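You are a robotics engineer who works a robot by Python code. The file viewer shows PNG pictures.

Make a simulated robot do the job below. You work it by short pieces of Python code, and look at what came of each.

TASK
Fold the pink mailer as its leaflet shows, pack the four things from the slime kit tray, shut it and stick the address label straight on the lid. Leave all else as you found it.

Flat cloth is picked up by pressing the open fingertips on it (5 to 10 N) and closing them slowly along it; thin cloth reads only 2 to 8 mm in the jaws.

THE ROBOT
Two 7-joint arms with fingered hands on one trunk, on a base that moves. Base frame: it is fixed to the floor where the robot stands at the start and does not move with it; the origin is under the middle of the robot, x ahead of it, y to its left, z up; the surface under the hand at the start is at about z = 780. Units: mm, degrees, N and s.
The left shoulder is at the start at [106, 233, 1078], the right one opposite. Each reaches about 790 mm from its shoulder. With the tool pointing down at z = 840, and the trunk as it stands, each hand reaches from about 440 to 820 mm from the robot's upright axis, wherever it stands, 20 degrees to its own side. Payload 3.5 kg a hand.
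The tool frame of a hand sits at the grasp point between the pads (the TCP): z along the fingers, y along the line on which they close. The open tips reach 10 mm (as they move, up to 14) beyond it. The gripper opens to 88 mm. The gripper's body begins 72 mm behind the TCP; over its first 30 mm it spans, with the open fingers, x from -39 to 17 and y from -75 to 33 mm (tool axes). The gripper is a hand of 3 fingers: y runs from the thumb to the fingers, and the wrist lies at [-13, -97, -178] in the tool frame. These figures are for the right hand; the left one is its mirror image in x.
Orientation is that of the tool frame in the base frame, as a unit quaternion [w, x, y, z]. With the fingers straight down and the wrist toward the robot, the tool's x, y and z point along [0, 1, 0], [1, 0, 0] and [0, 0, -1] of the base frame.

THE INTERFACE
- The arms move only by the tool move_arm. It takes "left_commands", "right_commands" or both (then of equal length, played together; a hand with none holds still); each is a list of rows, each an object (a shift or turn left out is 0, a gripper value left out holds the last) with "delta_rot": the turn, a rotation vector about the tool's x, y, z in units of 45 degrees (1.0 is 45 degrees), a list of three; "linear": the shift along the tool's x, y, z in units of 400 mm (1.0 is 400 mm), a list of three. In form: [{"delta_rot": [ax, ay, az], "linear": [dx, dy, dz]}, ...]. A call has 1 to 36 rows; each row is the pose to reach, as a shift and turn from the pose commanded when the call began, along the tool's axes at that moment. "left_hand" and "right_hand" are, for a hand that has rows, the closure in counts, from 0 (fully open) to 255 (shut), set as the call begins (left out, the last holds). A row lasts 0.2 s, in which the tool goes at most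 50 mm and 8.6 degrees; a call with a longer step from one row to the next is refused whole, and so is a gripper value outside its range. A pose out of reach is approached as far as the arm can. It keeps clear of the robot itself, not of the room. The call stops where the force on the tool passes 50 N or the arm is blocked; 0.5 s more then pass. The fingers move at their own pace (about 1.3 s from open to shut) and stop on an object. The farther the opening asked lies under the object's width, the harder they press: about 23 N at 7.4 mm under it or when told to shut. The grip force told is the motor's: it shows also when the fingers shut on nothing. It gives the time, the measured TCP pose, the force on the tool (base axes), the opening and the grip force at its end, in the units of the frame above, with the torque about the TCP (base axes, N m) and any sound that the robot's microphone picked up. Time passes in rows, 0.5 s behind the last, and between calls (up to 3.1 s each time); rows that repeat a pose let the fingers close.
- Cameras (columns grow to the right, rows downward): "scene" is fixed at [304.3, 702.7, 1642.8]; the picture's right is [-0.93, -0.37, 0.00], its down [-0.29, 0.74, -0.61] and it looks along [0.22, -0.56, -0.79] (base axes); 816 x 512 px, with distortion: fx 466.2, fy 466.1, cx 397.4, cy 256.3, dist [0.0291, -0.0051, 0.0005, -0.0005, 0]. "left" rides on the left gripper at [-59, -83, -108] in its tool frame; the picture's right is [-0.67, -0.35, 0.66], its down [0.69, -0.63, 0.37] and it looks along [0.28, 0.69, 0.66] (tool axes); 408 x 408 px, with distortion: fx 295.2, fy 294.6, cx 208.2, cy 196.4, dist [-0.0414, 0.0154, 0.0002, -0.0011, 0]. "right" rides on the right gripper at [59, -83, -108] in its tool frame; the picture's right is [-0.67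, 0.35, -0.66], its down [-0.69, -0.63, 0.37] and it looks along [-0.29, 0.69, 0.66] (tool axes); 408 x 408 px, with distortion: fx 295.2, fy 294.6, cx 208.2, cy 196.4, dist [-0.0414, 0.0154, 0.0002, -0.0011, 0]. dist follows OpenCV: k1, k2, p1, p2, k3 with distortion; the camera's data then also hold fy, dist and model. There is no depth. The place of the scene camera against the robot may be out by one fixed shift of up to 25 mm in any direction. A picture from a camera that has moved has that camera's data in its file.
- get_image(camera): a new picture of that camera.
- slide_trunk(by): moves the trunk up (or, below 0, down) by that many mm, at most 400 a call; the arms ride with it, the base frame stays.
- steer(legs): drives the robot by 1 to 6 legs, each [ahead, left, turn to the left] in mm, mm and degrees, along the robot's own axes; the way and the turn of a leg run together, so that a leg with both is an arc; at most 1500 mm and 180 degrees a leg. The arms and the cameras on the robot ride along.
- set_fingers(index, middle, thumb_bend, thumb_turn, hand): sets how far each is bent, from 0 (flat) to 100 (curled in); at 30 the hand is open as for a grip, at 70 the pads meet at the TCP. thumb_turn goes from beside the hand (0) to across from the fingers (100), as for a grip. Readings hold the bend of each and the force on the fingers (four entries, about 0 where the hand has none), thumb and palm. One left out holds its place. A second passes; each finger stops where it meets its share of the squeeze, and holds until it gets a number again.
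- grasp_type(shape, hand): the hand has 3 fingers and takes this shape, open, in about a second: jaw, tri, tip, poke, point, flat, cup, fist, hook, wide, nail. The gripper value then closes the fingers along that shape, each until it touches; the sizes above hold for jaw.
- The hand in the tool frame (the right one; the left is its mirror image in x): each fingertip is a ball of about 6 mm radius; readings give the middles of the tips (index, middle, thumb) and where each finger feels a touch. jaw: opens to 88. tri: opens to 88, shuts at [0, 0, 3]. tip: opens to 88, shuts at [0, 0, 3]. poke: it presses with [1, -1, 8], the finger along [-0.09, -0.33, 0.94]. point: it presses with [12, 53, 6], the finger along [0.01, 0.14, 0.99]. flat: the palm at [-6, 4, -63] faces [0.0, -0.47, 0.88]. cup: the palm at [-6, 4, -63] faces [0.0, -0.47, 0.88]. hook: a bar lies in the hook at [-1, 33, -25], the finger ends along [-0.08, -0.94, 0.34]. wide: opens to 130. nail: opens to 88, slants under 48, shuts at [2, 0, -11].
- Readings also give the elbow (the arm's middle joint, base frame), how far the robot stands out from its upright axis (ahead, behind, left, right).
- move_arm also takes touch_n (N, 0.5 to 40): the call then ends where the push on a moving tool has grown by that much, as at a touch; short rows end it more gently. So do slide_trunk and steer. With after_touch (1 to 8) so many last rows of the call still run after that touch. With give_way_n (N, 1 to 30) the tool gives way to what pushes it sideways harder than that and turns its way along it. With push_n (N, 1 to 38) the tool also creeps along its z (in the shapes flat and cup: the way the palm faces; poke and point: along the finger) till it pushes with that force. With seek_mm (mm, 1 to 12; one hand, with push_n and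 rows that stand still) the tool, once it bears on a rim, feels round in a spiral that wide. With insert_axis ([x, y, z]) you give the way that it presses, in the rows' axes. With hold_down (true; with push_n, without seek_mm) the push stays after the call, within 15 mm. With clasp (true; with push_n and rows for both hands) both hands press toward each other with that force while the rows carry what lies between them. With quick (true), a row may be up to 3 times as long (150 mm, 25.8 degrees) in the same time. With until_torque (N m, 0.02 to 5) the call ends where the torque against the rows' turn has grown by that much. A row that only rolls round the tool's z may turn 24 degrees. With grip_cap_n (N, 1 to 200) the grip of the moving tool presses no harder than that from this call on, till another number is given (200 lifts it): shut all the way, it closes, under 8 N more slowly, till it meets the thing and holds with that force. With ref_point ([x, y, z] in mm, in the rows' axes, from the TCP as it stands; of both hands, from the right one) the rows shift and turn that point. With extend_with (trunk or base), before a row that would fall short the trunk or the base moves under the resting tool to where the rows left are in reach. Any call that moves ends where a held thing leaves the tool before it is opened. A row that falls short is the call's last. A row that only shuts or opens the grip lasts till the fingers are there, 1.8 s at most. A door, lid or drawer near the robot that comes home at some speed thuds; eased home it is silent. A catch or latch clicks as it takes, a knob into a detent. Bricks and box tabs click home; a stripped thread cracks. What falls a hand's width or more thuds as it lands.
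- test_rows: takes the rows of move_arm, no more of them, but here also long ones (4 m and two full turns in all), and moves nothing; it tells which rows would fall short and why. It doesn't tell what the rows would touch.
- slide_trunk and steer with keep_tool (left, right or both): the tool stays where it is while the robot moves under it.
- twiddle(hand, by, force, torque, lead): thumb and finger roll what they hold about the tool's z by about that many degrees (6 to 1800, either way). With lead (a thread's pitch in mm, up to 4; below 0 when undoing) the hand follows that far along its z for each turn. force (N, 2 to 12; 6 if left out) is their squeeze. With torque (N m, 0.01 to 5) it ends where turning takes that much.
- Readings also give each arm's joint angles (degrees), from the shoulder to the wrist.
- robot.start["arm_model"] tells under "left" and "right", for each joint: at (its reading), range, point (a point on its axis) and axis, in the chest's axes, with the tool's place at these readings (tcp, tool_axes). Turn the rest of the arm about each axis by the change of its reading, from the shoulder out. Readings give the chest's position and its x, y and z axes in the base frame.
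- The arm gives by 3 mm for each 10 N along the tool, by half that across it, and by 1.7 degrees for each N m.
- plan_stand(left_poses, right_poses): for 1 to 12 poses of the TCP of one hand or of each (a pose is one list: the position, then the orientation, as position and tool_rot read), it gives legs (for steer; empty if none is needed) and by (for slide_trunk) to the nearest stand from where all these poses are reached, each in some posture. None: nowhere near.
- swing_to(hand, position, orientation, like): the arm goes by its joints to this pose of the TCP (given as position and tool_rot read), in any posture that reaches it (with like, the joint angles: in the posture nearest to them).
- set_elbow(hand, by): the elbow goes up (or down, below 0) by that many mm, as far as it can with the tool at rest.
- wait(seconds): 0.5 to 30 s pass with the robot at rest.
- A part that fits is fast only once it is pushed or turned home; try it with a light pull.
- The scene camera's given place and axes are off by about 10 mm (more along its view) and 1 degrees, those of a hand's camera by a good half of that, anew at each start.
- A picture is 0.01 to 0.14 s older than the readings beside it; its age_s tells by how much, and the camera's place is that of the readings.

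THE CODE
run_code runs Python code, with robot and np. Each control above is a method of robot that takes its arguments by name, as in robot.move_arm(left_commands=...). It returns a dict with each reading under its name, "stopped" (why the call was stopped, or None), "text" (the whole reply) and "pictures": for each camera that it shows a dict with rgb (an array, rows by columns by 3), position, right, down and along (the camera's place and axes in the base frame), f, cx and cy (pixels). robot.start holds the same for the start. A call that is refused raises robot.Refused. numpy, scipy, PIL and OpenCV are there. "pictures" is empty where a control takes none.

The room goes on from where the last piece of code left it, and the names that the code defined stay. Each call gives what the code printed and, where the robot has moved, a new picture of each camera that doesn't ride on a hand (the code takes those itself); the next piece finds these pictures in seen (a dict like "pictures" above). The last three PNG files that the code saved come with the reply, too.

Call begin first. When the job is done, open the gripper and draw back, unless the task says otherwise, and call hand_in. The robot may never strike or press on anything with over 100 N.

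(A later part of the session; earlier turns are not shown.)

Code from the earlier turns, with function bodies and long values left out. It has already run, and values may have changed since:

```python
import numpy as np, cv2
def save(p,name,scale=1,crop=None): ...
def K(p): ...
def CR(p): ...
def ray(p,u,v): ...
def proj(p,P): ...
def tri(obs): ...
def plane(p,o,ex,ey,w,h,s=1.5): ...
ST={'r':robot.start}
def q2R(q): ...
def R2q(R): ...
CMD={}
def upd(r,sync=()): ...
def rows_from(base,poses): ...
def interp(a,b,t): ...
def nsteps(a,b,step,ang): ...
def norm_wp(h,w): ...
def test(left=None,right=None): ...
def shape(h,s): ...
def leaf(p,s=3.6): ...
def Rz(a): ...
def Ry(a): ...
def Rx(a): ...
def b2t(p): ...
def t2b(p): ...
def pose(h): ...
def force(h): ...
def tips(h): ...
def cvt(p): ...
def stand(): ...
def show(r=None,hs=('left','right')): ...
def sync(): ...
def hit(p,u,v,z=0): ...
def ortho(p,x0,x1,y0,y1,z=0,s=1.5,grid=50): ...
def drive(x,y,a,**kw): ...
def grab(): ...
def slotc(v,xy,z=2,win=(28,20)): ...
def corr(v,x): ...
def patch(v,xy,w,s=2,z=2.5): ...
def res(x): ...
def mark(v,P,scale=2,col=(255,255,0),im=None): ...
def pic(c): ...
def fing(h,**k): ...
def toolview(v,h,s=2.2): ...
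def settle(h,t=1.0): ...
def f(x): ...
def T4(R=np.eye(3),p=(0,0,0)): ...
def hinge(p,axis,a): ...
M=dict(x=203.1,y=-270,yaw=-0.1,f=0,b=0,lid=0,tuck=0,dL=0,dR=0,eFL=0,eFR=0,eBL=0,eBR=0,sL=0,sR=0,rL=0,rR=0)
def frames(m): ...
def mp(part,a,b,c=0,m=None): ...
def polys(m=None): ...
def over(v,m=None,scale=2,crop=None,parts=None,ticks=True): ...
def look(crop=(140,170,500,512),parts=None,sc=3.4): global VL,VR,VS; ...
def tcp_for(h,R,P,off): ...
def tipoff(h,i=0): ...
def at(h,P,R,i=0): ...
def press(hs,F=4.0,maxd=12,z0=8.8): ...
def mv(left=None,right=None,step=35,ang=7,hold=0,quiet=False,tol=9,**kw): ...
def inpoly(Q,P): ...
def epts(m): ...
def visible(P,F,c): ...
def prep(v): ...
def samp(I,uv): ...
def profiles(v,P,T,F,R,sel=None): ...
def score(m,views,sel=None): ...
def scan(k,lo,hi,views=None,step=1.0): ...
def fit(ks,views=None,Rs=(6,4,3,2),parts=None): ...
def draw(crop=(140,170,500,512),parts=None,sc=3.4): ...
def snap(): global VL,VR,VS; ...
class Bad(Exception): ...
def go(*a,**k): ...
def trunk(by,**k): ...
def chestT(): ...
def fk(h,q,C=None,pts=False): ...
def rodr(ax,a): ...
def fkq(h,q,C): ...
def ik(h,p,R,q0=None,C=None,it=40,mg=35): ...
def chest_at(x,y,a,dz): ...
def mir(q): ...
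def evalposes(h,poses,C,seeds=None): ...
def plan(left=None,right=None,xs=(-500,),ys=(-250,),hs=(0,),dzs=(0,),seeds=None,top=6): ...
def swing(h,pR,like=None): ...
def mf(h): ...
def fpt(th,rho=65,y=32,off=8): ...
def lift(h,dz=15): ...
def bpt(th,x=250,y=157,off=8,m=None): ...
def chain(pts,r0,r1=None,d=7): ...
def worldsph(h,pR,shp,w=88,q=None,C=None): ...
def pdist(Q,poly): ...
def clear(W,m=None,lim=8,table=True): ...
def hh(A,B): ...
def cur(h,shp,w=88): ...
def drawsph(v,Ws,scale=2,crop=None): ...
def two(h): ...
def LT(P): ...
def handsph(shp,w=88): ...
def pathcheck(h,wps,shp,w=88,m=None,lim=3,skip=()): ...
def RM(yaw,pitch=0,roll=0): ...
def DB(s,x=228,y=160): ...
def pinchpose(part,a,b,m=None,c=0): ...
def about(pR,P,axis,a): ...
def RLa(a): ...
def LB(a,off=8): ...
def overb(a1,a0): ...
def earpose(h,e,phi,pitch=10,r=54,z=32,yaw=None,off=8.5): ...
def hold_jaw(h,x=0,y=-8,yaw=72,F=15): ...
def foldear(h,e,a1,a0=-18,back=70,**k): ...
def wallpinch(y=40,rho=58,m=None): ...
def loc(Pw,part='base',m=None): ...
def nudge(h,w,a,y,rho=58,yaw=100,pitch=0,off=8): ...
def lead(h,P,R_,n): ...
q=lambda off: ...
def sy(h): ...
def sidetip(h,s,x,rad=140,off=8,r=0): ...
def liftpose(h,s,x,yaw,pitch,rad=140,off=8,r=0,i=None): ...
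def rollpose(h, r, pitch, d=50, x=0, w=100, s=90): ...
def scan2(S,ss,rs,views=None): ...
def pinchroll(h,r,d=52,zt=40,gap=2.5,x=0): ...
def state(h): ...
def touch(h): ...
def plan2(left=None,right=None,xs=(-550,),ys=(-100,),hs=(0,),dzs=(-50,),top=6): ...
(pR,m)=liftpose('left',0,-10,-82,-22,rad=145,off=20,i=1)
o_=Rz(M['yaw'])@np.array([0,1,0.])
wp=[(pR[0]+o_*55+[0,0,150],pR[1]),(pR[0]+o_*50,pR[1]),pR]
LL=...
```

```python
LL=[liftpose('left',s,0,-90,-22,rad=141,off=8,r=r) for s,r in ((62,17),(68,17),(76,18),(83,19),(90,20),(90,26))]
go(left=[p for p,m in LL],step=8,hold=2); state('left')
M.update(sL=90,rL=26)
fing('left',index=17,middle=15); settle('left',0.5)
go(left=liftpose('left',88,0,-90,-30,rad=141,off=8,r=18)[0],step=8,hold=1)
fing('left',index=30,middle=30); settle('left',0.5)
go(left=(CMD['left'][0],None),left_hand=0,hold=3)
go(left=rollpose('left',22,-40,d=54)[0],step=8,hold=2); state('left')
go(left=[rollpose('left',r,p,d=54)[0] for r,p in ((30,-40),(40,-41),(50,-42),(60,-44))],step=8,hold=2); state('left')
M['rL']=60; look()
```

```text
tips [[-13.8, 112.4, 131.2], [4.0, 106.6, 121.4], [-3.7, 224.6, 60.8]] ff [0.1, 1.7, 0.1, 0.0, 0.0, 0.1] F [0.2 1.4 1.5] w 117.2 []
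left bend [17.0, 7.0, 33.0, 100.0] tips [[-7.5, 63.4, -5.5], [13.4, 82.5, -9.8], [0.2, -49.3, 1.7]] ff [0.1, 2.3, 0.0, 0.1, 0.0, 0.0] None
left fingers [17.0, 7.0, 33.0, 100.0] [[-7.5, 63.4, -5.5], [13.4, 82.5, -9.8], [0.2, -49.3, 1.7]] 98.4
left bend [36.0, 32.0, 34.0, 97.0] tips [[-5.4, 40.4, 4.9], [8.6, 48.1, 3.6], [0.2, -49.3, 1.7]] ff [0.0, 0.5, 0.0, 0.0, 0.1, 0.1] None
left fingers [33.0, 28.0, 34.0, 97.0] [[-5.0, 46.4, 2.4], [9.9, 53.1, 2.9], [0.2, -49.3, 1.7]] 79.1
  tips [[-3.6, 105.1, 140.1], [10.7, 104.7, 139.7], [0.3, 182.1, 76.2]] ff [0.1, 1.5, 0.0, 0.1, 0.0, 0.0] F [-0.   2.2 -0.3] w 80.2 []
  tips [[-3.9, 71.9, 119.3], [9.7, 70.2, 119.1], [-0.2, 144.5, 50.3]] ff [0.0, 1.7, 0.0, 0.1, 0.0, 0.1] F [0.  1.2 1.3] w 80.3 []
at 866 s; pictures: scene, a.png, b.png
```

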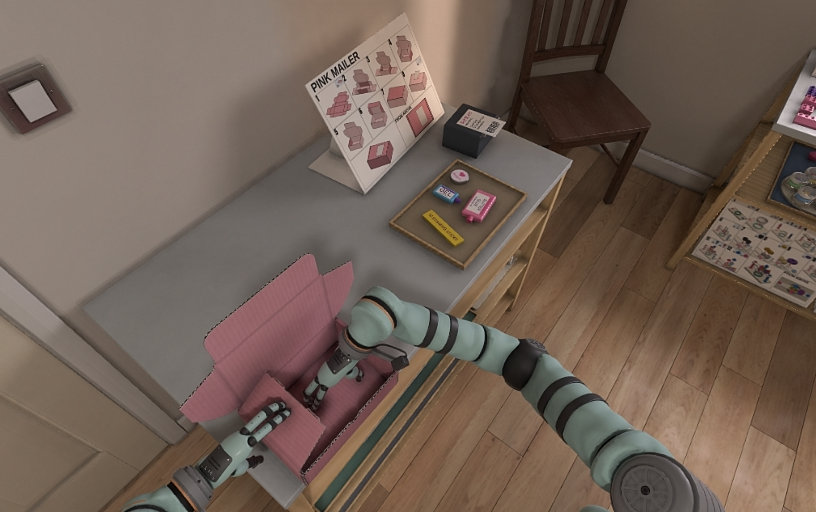

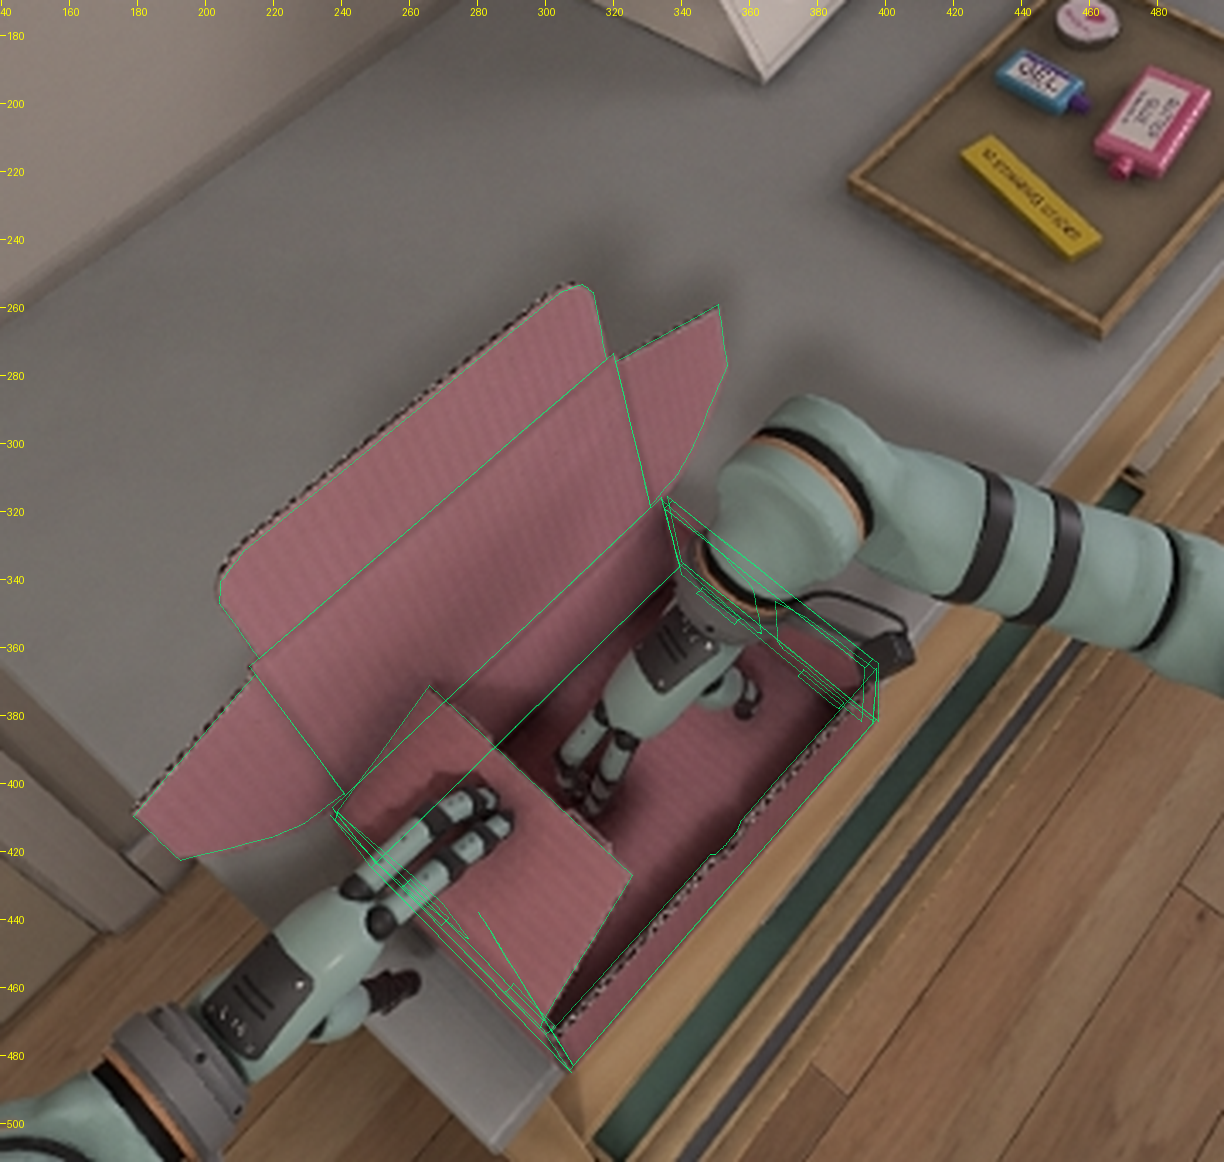

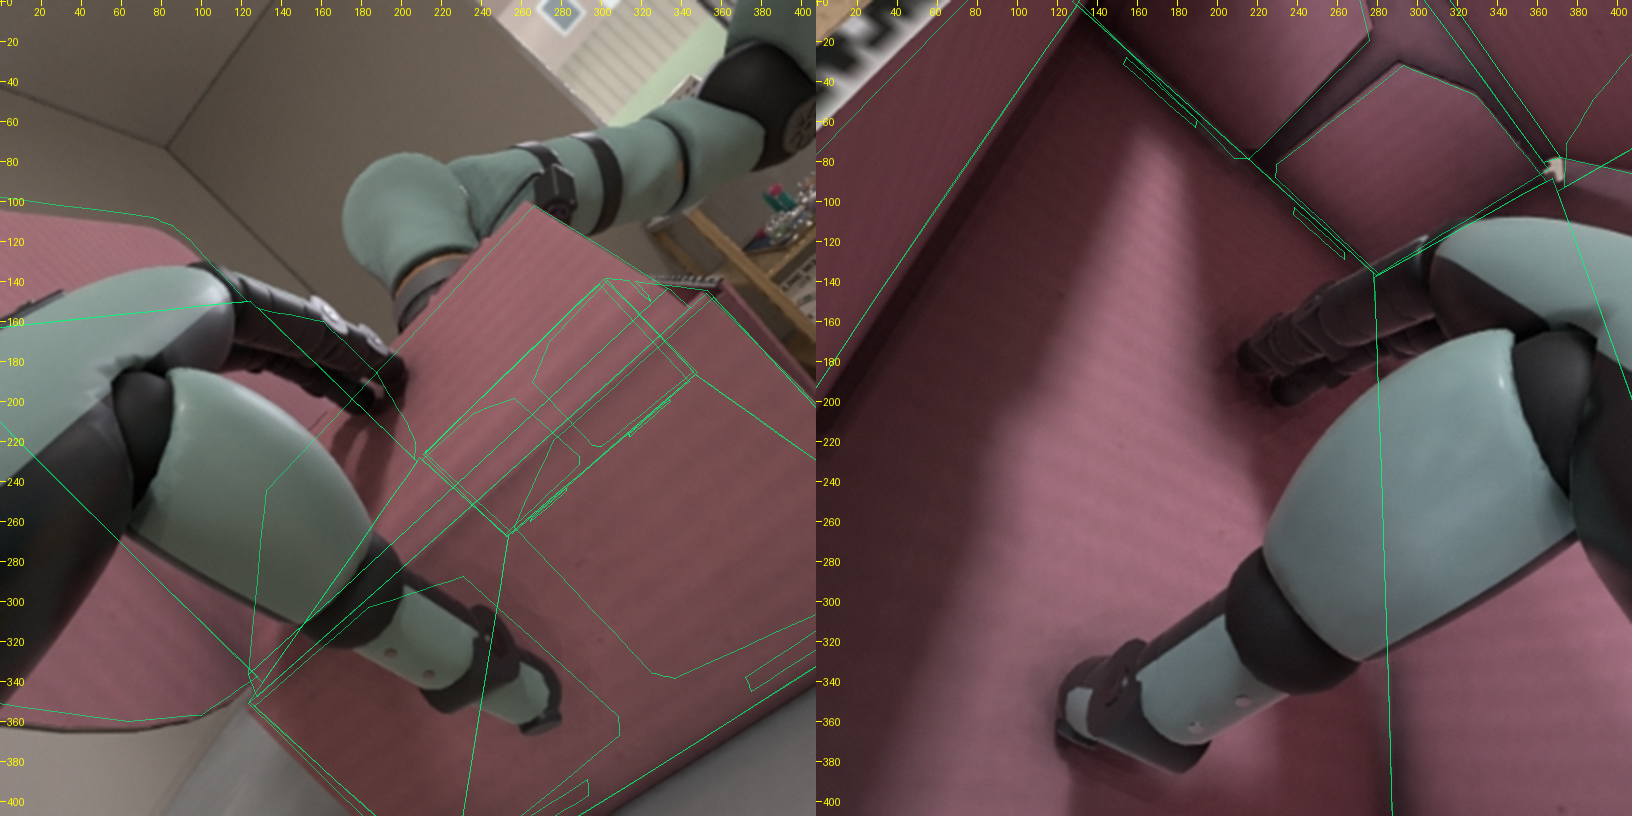

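```python
for r,d,zt,gap in ((70,52,40,4),(80,52,40,4),(90,52,40,2),(100,52,42,1),(110,52,42,0.5),(120,52,41,0.5),(130,52,39,0.5),(140,52,36,0.5),(150,53,33,0.5),(158,54,30,0.5)):
    pR,val,m,pit,w=pinchroll('left',r,d=d,zt=zt,gap=gap); print(r,val,pit,w,clear(worldsph('left',pR,'jaw',w-12),m,1))
    go(left=pR,left_hand=val,step=6,ang=4,hold=2); state('left')
    if np.linalg.norm(mf('left'))>9: break
M['rL']=r; look()
```

```text
70 19 -49 93 [('mid', 'rL', 1)]
  tips [[-4.7, 69.5, 109.8], [9.6, 70.1, 109.6], [0.0, 132.1, 39.7]] ff [0.0, 1.4, 0.1, 0.0, 0.0, 0.0] F [0.2 0.4 1.4] w 78.4 []
80 29 -43 90 []
  tips [[-5.5, 66.4, 100.8], [9.1, 66.3, 102.1], [-1.6, 132.3, 39.2]] ff [0.4, 1.2, 0.0, 0.0, 0.0, 0.0] F [ 0.  -0.   1.8] w 78.3 []
90 46 -38 84 []
  tips [[-2.6, 66.1, 90.0], [11.9, 65.3, 91.0], [2.0, 126.1, 42.5]] ff [1.7, 0.0, 0.0, 0.0, 1.5, 0.1] F [0.1 2.1 1.1] w 73.6 []
100 66 -32 77 []
  tips [[-3.2, 66.0, 84.1], [10.4, 64.7, 84.9], [1.9, 127.1, 44.3]] ff [1.8, 0.3, 0.0, 0.0, 0.8, 0.1] F [0.3 1.  1.1] w 68.2 []
110 82 -26 72 []
  tips [[-3.6, 67.4, 74.7], [10.1, 68.7, 74.6], [1.2, 127.7, 44.5]] ff [1.5, 0.6, 0.1, 0.0, 1.8, 0.0] F [ 0.  -0.3  1.3] w 54.6 []
120 98 -20 66 []
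  tips [[-3.9, 66.7, 66.4], [10.5, 66.8, 67.7], [-0.0, 129.8, 45.4]] ff [0.8, 0.7, 0.0, 0.1, 0.1, 0.0] F [-0.1 -0.2  1.8] w 53.8 []
130 115 -15 61 []
  tips [[-2.8, 71.2, 57.3], [10.3, 70.5, 59.1], [1.5, 127.0, 44.9]] ff [1.2, 0.4, 0.0, 0.1, 1.4, 0.0] F [0.3 0.5 1.5] w 43.9 []
140 133 -12 54 []
  tips [[-4.3, 76.6, 49.5], [10.4, 76.2, 50.1], [0.6, 126.6, 39.1]] ff [1.5, 0.7, 0.1, 0.0, 1.6, 0.1] F [0.3 0.8 2.3] w 39.1 []
150 153 -8 48 []
  tips [[-4.7, 81.9, 43.0], [9.1, 81.0, 43.2], [0.9, 126.2, 37.0]] ff [1.7, 0.4, 0.0, 0.0, 2.6, 0.0] F [-0.2  1.8  3.5] w 33.2 []
158 171 -6 42 []
  tips [[-3.6, 90.1, 38.5], [10.1, 88.9, 38.7], [1.3, 124.5, 35.3]] ff [1.5, 0.2, 0.1, 0.0, 4.3, 0.0] F [0.6 4.3 2.1] w 26.1 []
at 884 s; pictures: scene, a.png, b.png
```

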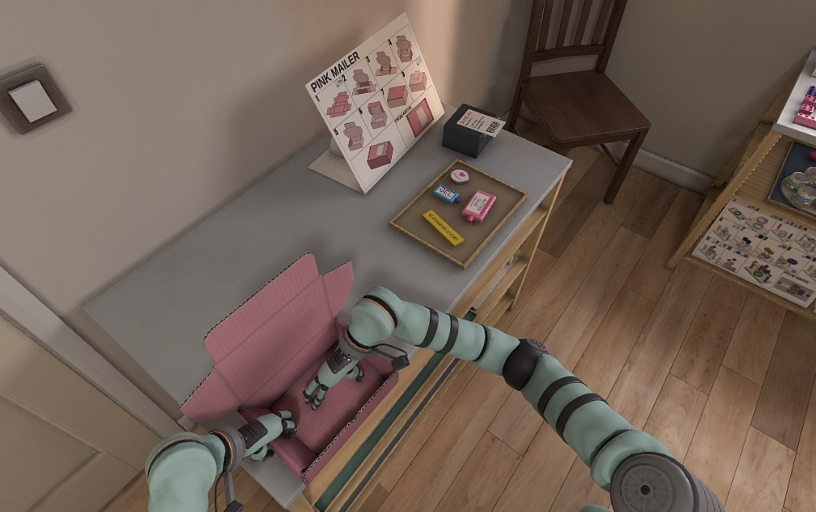

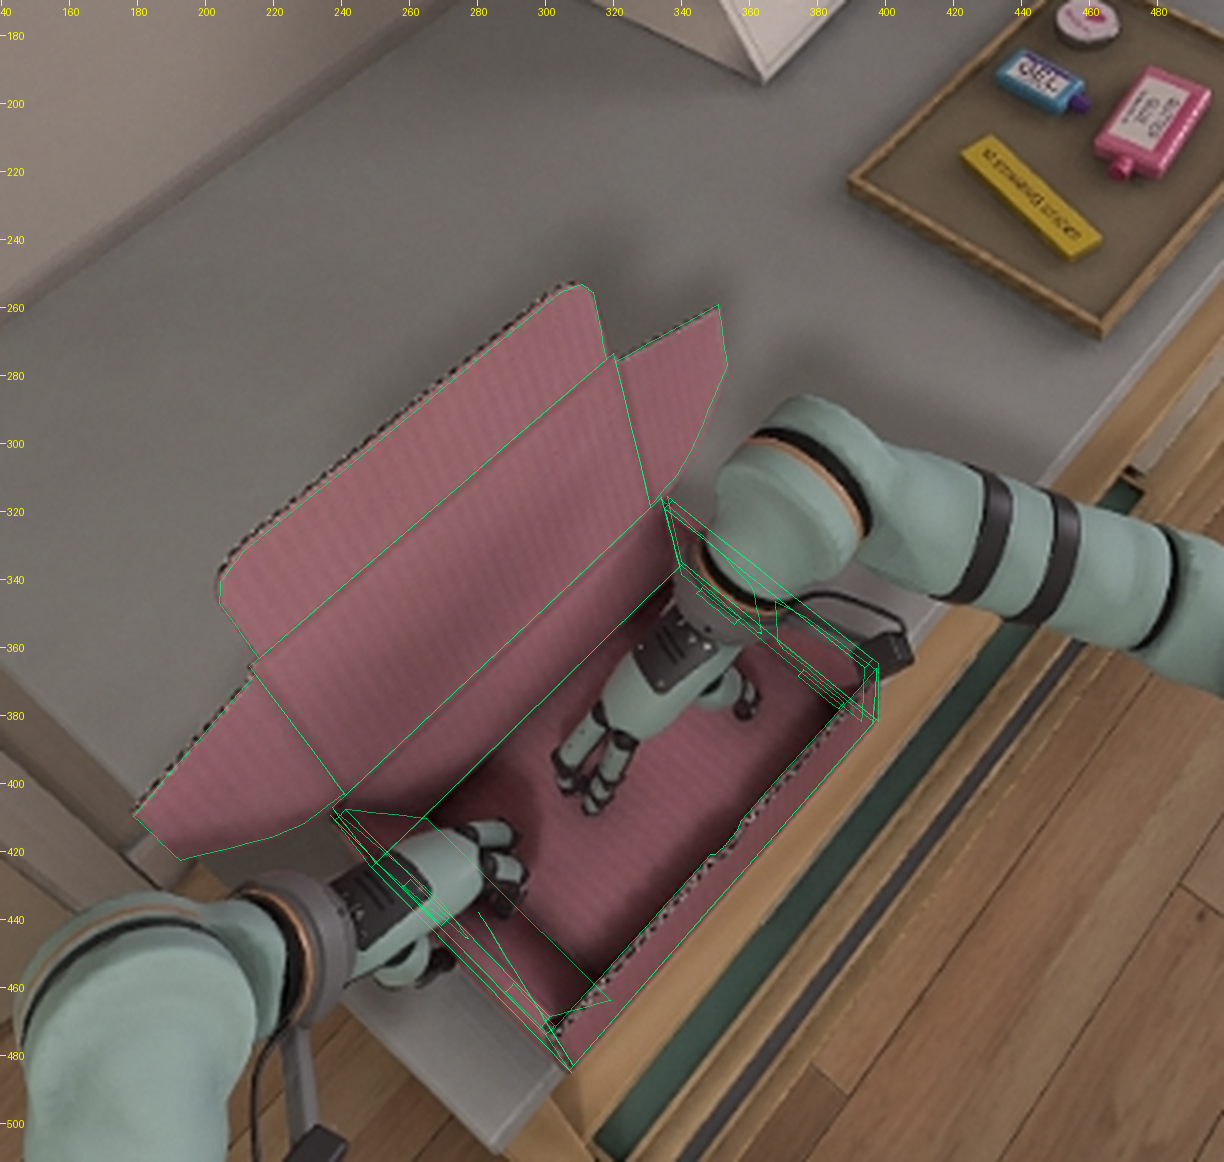

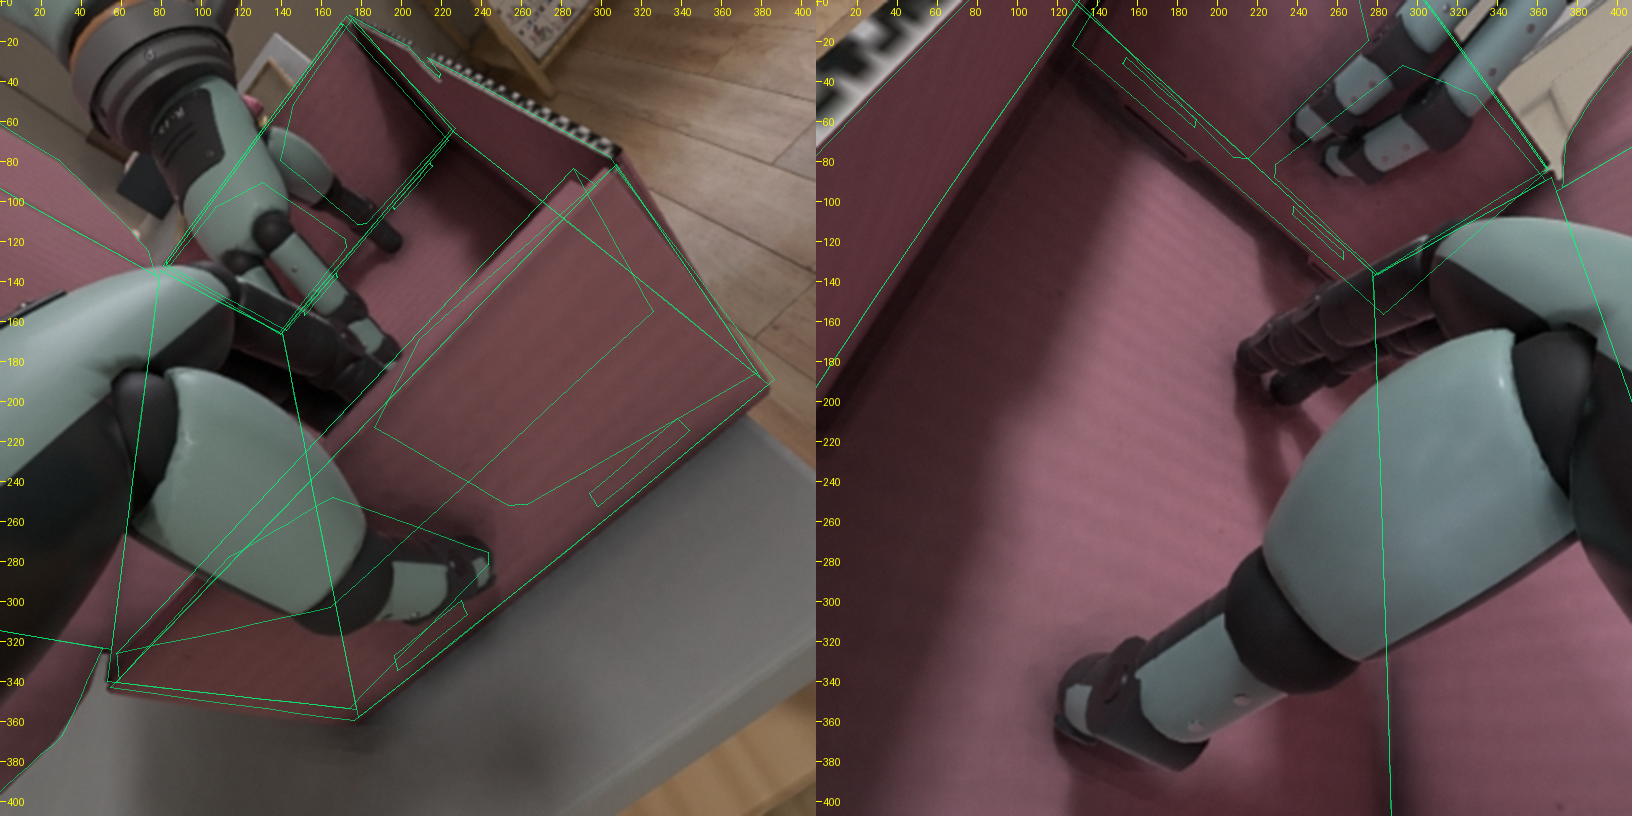

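```python
h='left'
pR,val,m,pit,w=pinchroll(h,161,d=55,zt=31,gap=1.5); print(val,pit)
T=tips(h); C=(T[0]+T[1])/4+T[2]/2; ax=Rz(M['yaw'])@np.array([1,0,0.])
pR=about(CMD[h],C,ax,6); go(left=(pR[0]+[0,2.5,-2],pR[1]),ang=2,hold=2); state(h)
def bal(h,g=(0,0.2,0.3),Ft=(0,0,0)):
    return np.clip((mf(h)-np.array(Ft))*np.array(g),-2.5,2.5)
rr=go(left=(CMD[h][0]+[0,2.5,0],None),left_hand=255,hold=5); state(h)
heard=False
for a in (-4,-4,-4,-4,-3):
    T=tips(h); C=(T[0]+T[1])/4+T[2]/2
    pR=about(CMD[h],C,ax,a); rr=go(left=(pR[0]+bal(h),pR[1]),ang=2,hold=2); state(h)
    if 'click' in rr['text']: heard=True; break
    T=tips(h)
    if abs(loc(T[0])[1])>106: break
look()
```

```text
175 -1
t 887.8 stopped: stopped in row 5 (left hand): the held thing left the tool; the commanded pose is now the measured one ["left joints allow a turn about the tool's z of: [30.0, -160.0]", 'stopped in row 5 (left hand): the held thing left the tool; the commanded pose is now the measured one']
  left [ 66.7 -57.3  38.1] F [ 0.  -1.6 -0.7] w 27.8 ff [0.5, 0.8, 0.1, 0.0, 0.0, 0.0] j [93, 31, -51, 64, 123, -89, -20]
Traceback (most recent call last):
  File "code124", line 5, in <module>
    pR=about(CMD[h],C,ax,6); go(left=(pR[0]+[0,2.5,-2],pR[1]),ang=2,hold=2); state(h)
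                             ~~^^^^^^^^^^^^^^^^^^^^^^^^^^^^^^^^^^^^^^^^^^^^
  File "code29", line 5, in go
    if r['bad']: raise Bad('move failed')
                 ^^^^^^^^^^^^^^^^^^^^^^^^
Bad: move failed
at 888 s; pictures: scene
```

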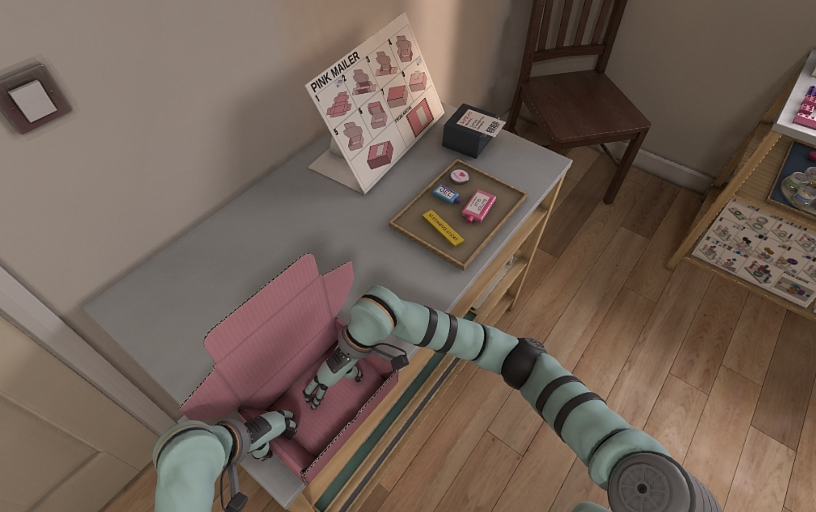

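```python
def bal(h,g=(0,0.2,0.3),Ft=(0,0,0)):
    return np.clip((mf(h)-np.array(Ft))*np.array(g),-2.5,2.5)
sy(h); state(h); print(CMD[h][1])
rr=mv(left=(CMD[h][0]+[0,1.5,-1],None),left_hand=255,hold=5,quiet=True); state(h)
heard=False
for a in (-4,-4,-4,-4,-3):
    T=tips(h); C=(T[0]+T[1])/4+T[2]/2
    pR=about(CMD[h],C,ax,a); rr=go(left=(pR[0]+bal(h),pR[1]),ang=2,hold=2); state(h)
    if 'click' in rr['text']: heard=True; break
    T=tips(h)
    if abs(loc(T[0])[1])>106: break
look()
```

```text
tips [[-4.2, 87.8, 33.5], [9.9, 87.2, 32.1], [1.5, 129.5, 33.4]] ff [0.5, 0.8, 0.1, 0.0, 0.0, 0.0] F [ 0.1 -1.6  1. ] w 27.8 []
[[ 1. -0.  0.]
 [-0. -1.  0.]
 [ 0. -0. -1.]]
  tips [[-4.4, 96.9, 31.7], [8.8, 95.6, 32.5], [0.4, 126.2, 32.8]] ff [13.6, 5.1, 0.0, 0.0, 20.2, 0.0] F [0.2 1.7 1.1] w 19.7 []
  tips [[-2.7, 95.2, 35.3], [10.5, 93.9, 36.3], [2.3, 123.5, 35.6]] ff [11.9, 4.2, 0.1, 0.0, 18.2, 0.0] F [0.5 1.4 0.1] w 19.3 []
  tips [[-3.1, 97.5, 34.7], [9.8, 96.3, 35.4], [0.9, 122.8, 33.5]] ff [10.8, 4.5, 0.0, 0.0, 18.0, 0.1] F [-0.4  2.  -0.8] w 18.4 []
  tips [[-4.1, 97.4, 34.7], [8.8, 96.3, 35.6], [0.3, 120.3, 31.3]] ff [11.3, 4.1, 0.0, 0.0, 17.5, 0.0] F [ 0.3  1.4 -1.2] w 17.3 []
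  tips [[-4.5, 98.9, 36.1], [8.5, 98.4, 36.5], [-0.6, 119.9, 31.8]] ff [10.8, 4.3, 0.0, 0.0, 16.7, 0.1] F [-0.1  0.6 -1.9] w 17.3 []
  tips [[-2.3, 101.7, 36.0], [8.1, 101.8, 36.5], [0.3, 118.4, 31.9]] ff [15.6, 4.6, 0.0, 0.0, 19.3, 0.0] F [-0.1  1.  -0.3] w 12.0 []
at 898 s; pictures: scene, a.png, b.png
```

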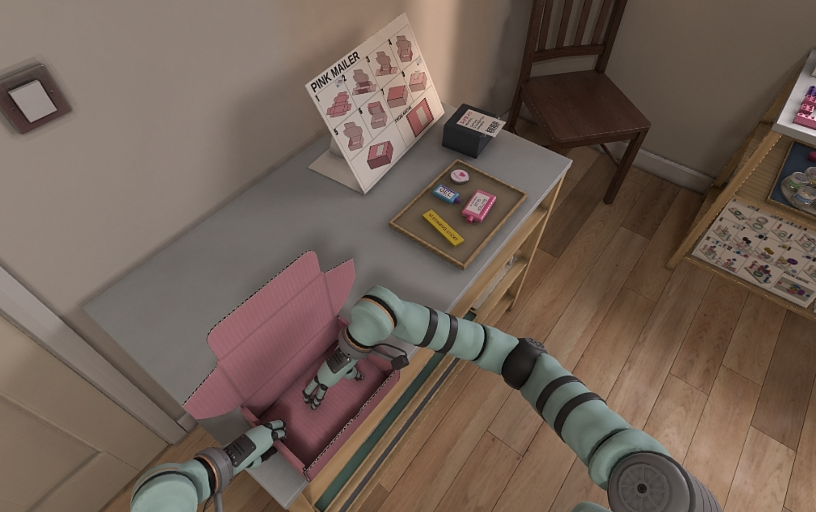

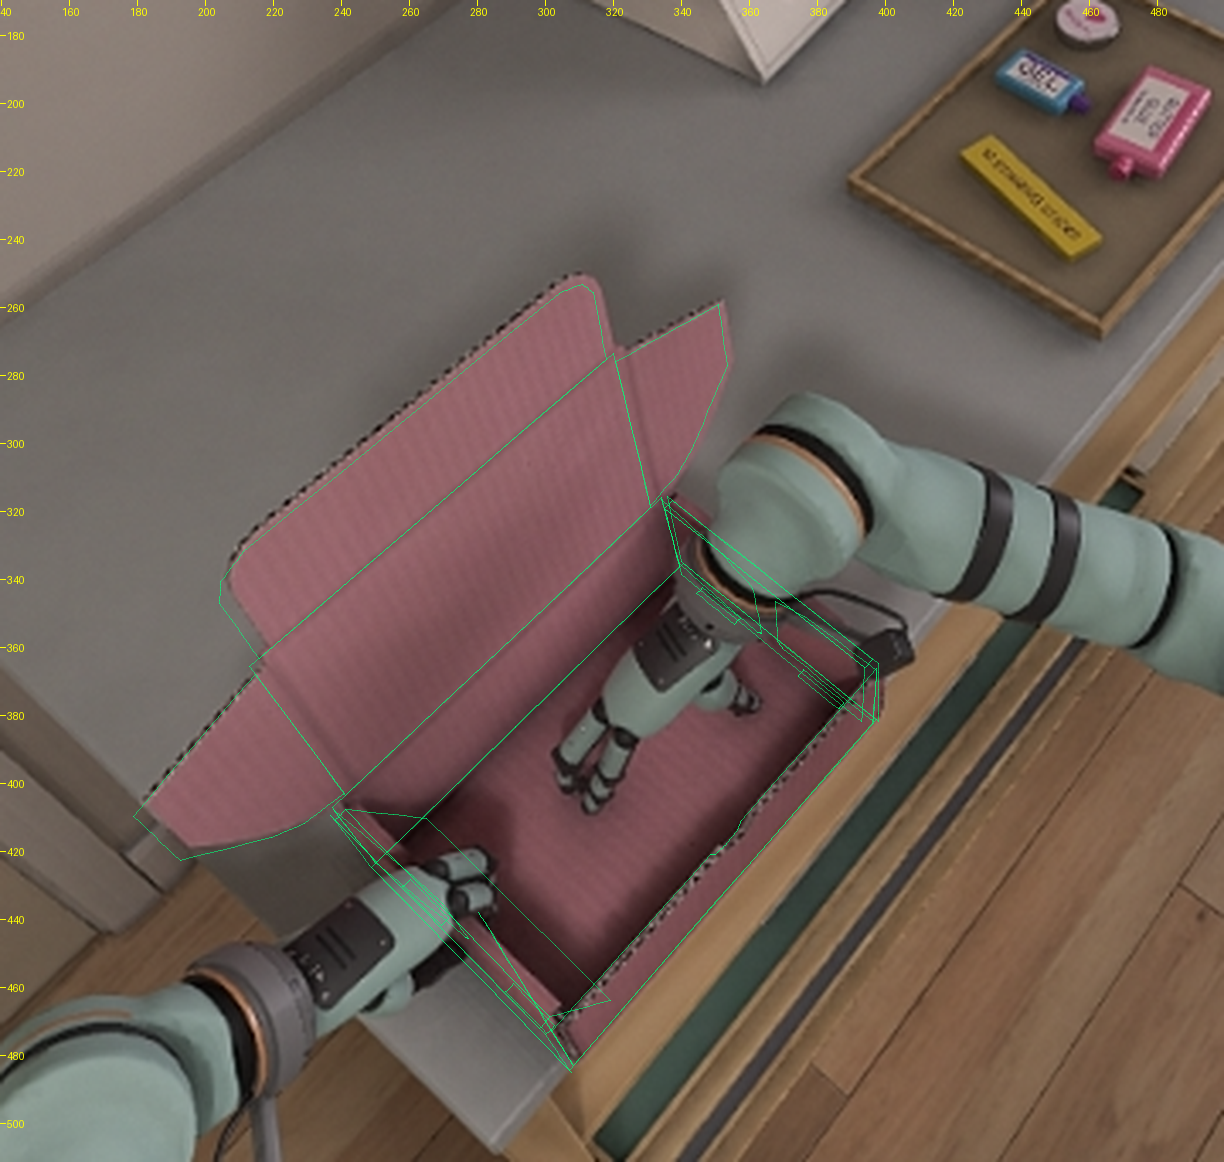

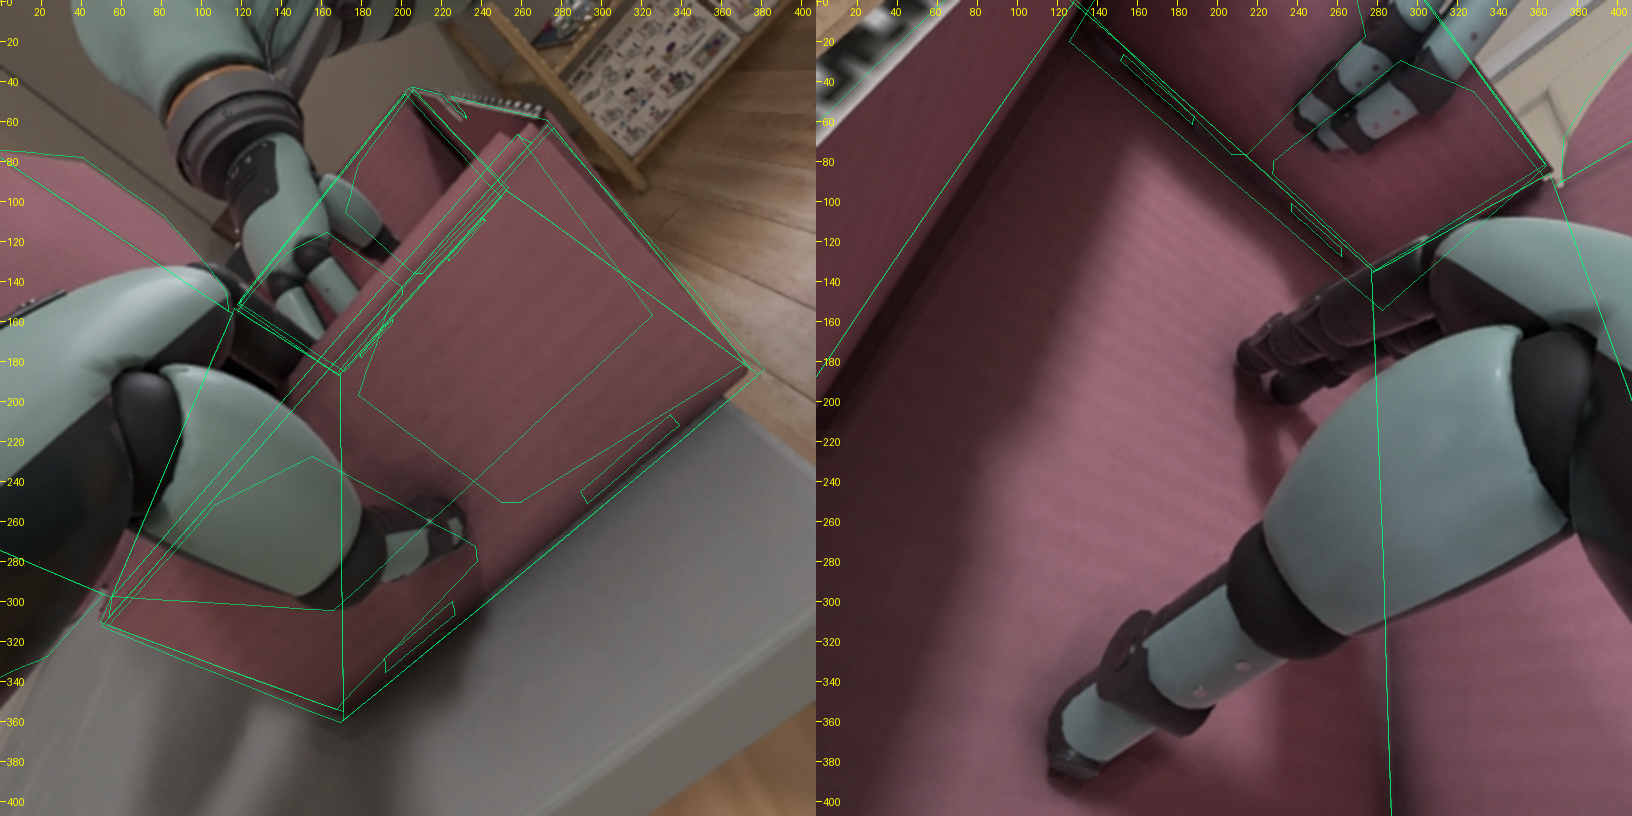

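```python
print(mf('right'),ST['r']['right_finger forces'],ST['r']['right_fingertips'])
for a in (5,5,5,4):
    T=tips(h); C=(T[0]+T[1])/4+T[2]/2
    pR=about(CMD[h],C,ax,a); rr=go(left=(pR[0]+bal(h,Ft=(0,-1,1)),pR[1]),ang=2,hold=2); state(h)
    if 'click' in rr['text']: heard=True
print(heard,mf('right'))
look()
```

```text
[ 0.3 -1.   2.8] [0.0, 1.9, 0.0, 0.0, 0.9, 0.1] [[5.8, 48.8, 3.0], [-9.2, 50.5, 4.1], [-0.3, -51.3, 1.9]]
  tips [[-3.8, 102.9, 35.2], [9.1, 102.3, 35.6], [-0.2, 118.5, 32.3]] ff [11.8, 5.2, 0.0, 0.0, 17.2, 0.0] F [-0.1  0.  -0.1] w 10.8 []
  tips [[-4.3, 103.6, 32.9], [10.4, 102.0, 33.7], [1.3, 119.0, 31.4]] ff [12.1, 4.3, 0.0, 0.2, 16.6, 0.1] F [ 0.2 -0.7  0. ] w 10.7 []
  tips [[-4.5, 103.8, 31.9], [10.2, 102.1, 32.5], [1.6, 119.6, 32.8]] ff [12.8, 4.6, 0.1, 0.1, 16.6, 0.0] F [ 1.  -0.4  1.7] w 10.7 []
  tips [[-4.5, 104.4, 31.6], [10.1, 103.8, 34.0], [1.8, 120.1, 33.6]] ff [12.6, 4.2, 0.0, 0.1, 16.5, 0.1] F [ 0.7 -0.2  0.2] w 10.7 []
False [-0.2 -1.1  3.2]
at 904 s; pictures: scene, a.png, b.png
```

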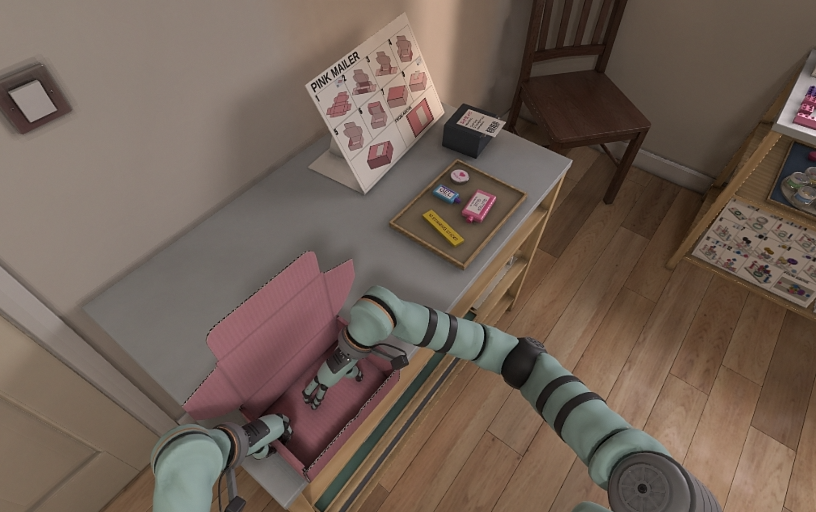

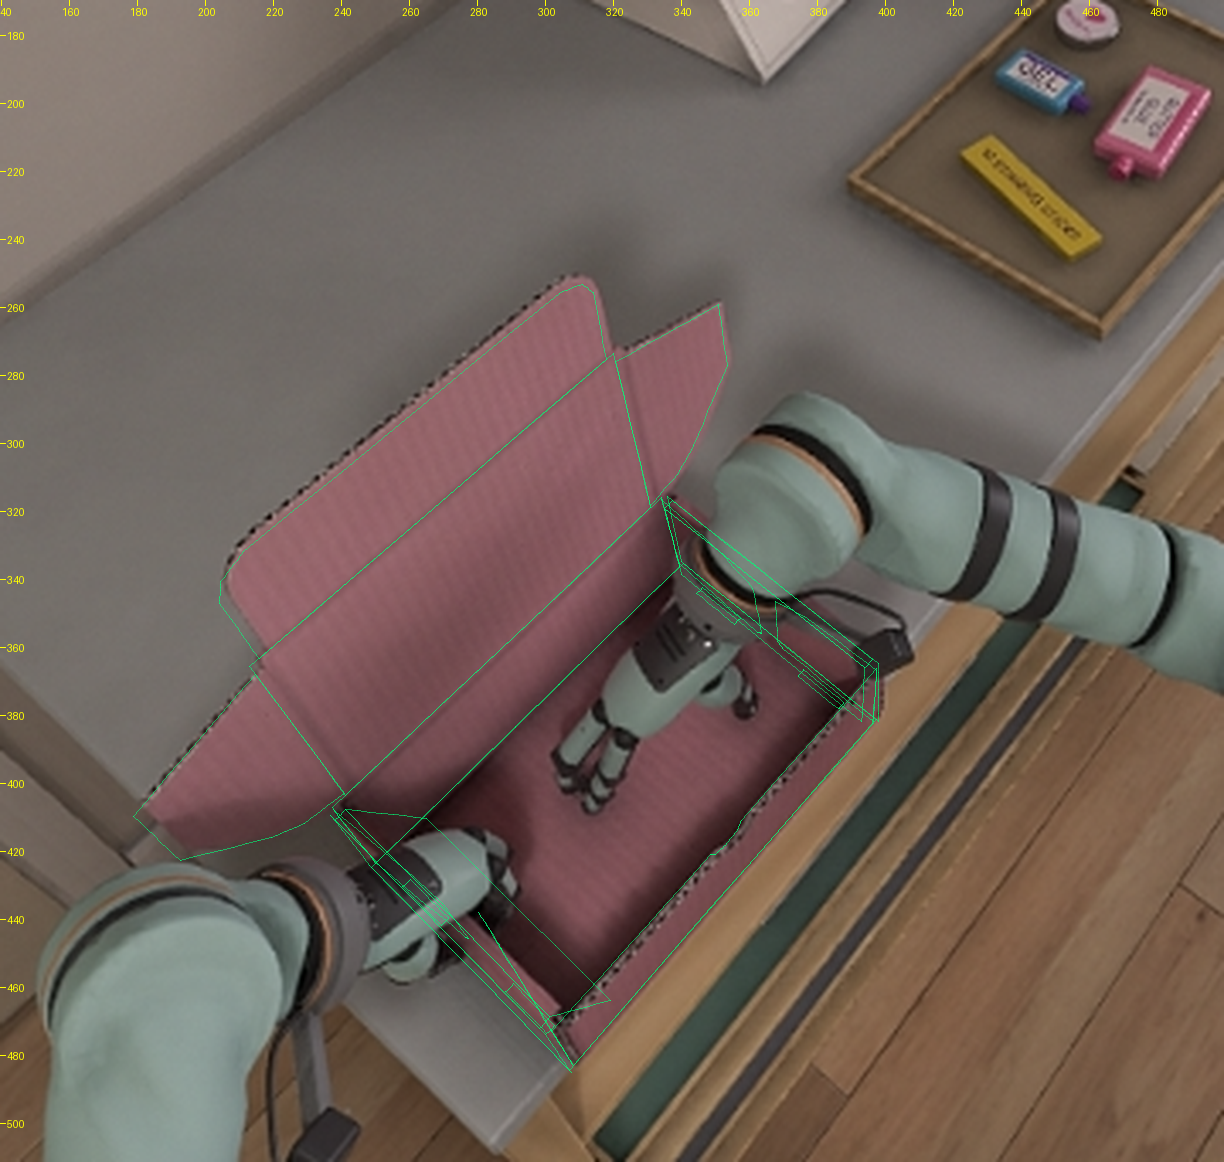

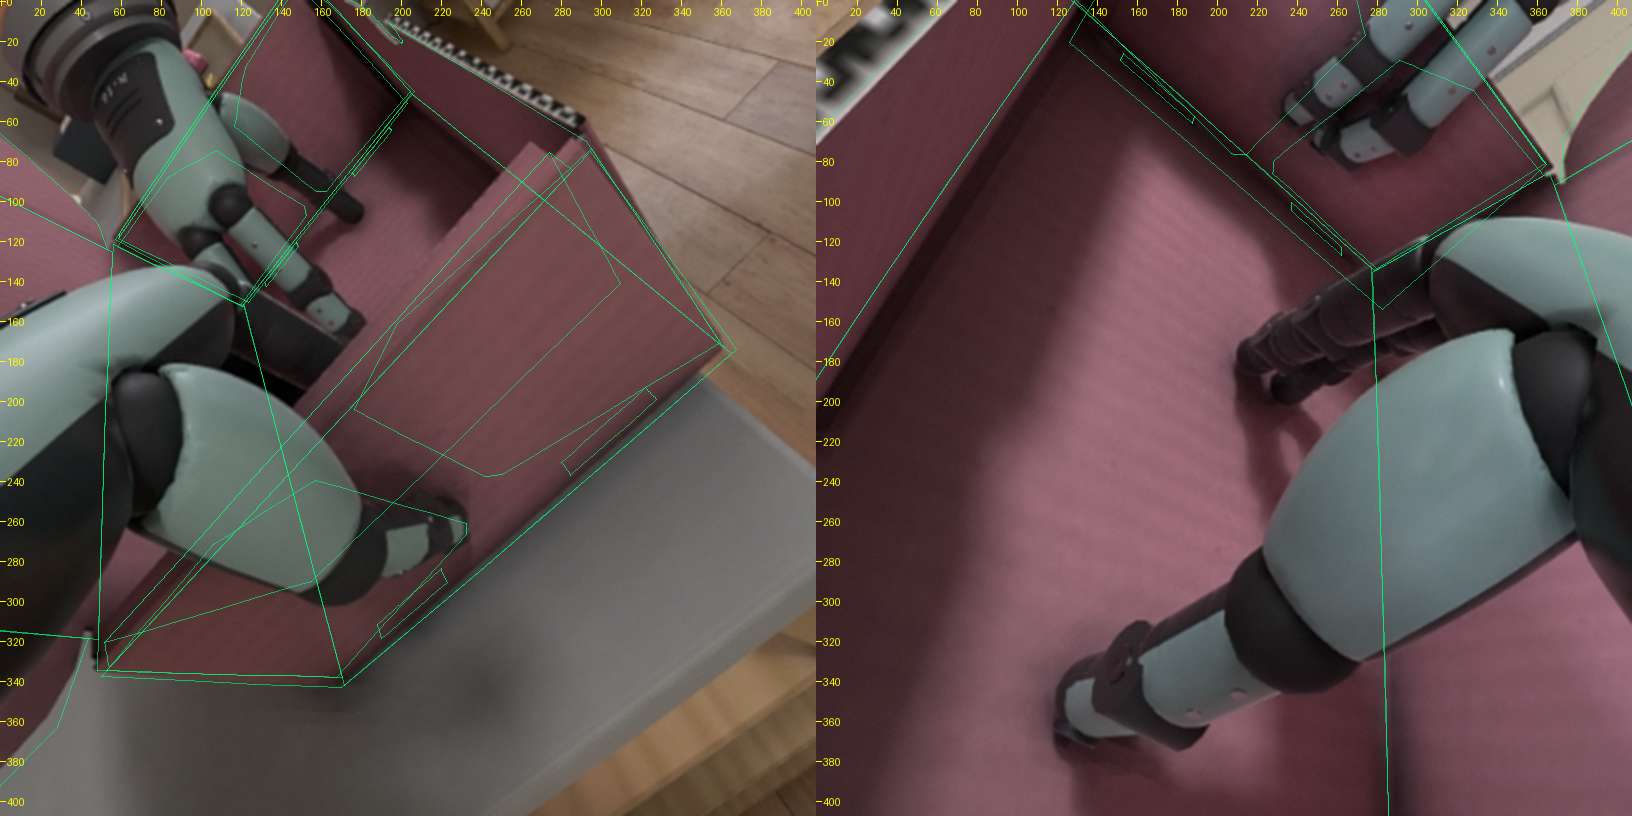

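```python
press(['right'],F=13,maxd=8)
for a in (4,4):
    T=tips(h); C=(T[0]+T[1])/4+T[2]/2
    pR=about(CMD[h],C,ax,a); rr=go(left=(pR[0]+bal(h,Ft=(0,-1,4)),pR[1]),ang=2,hold=2); state(h)
    if 'click' in rr['text']: heard=True
print(heard,mf('right'))
snap(); save(VR['rgb'],'a.png',6,(120,0,300,160)); save(VL['rgb'],'b.png',3)
```

```text
press right [  60.7 -191.6   -1.2] [  70.8 -145.4   10.8] [-0.8 -1.3 13. ]
  tips [[-6.8, 106.3, 31.5], [10.3, 105.0, 31.9], [0.3, 120.5, 32.8]] ff [15.3, 4.6, 0.0, 0.0, 19.3, 0.0] F [ 2.3 -0.4  0.4] w 7.3 ['heard: click, click']
  tips [[-6.7, 106.1, 30.7], [10.4, 104.7, 31.1], [1.1, 120.5, 33.1]] ff [16.3, 4.9, 0.0, 0.0, 20.4, 0.1] F [ 3.1 -0.8  2.5] w 7.5 []
True [-1.2 -0.4 12.8]
at 910 s; pictures: scene, a.png, b.png
```

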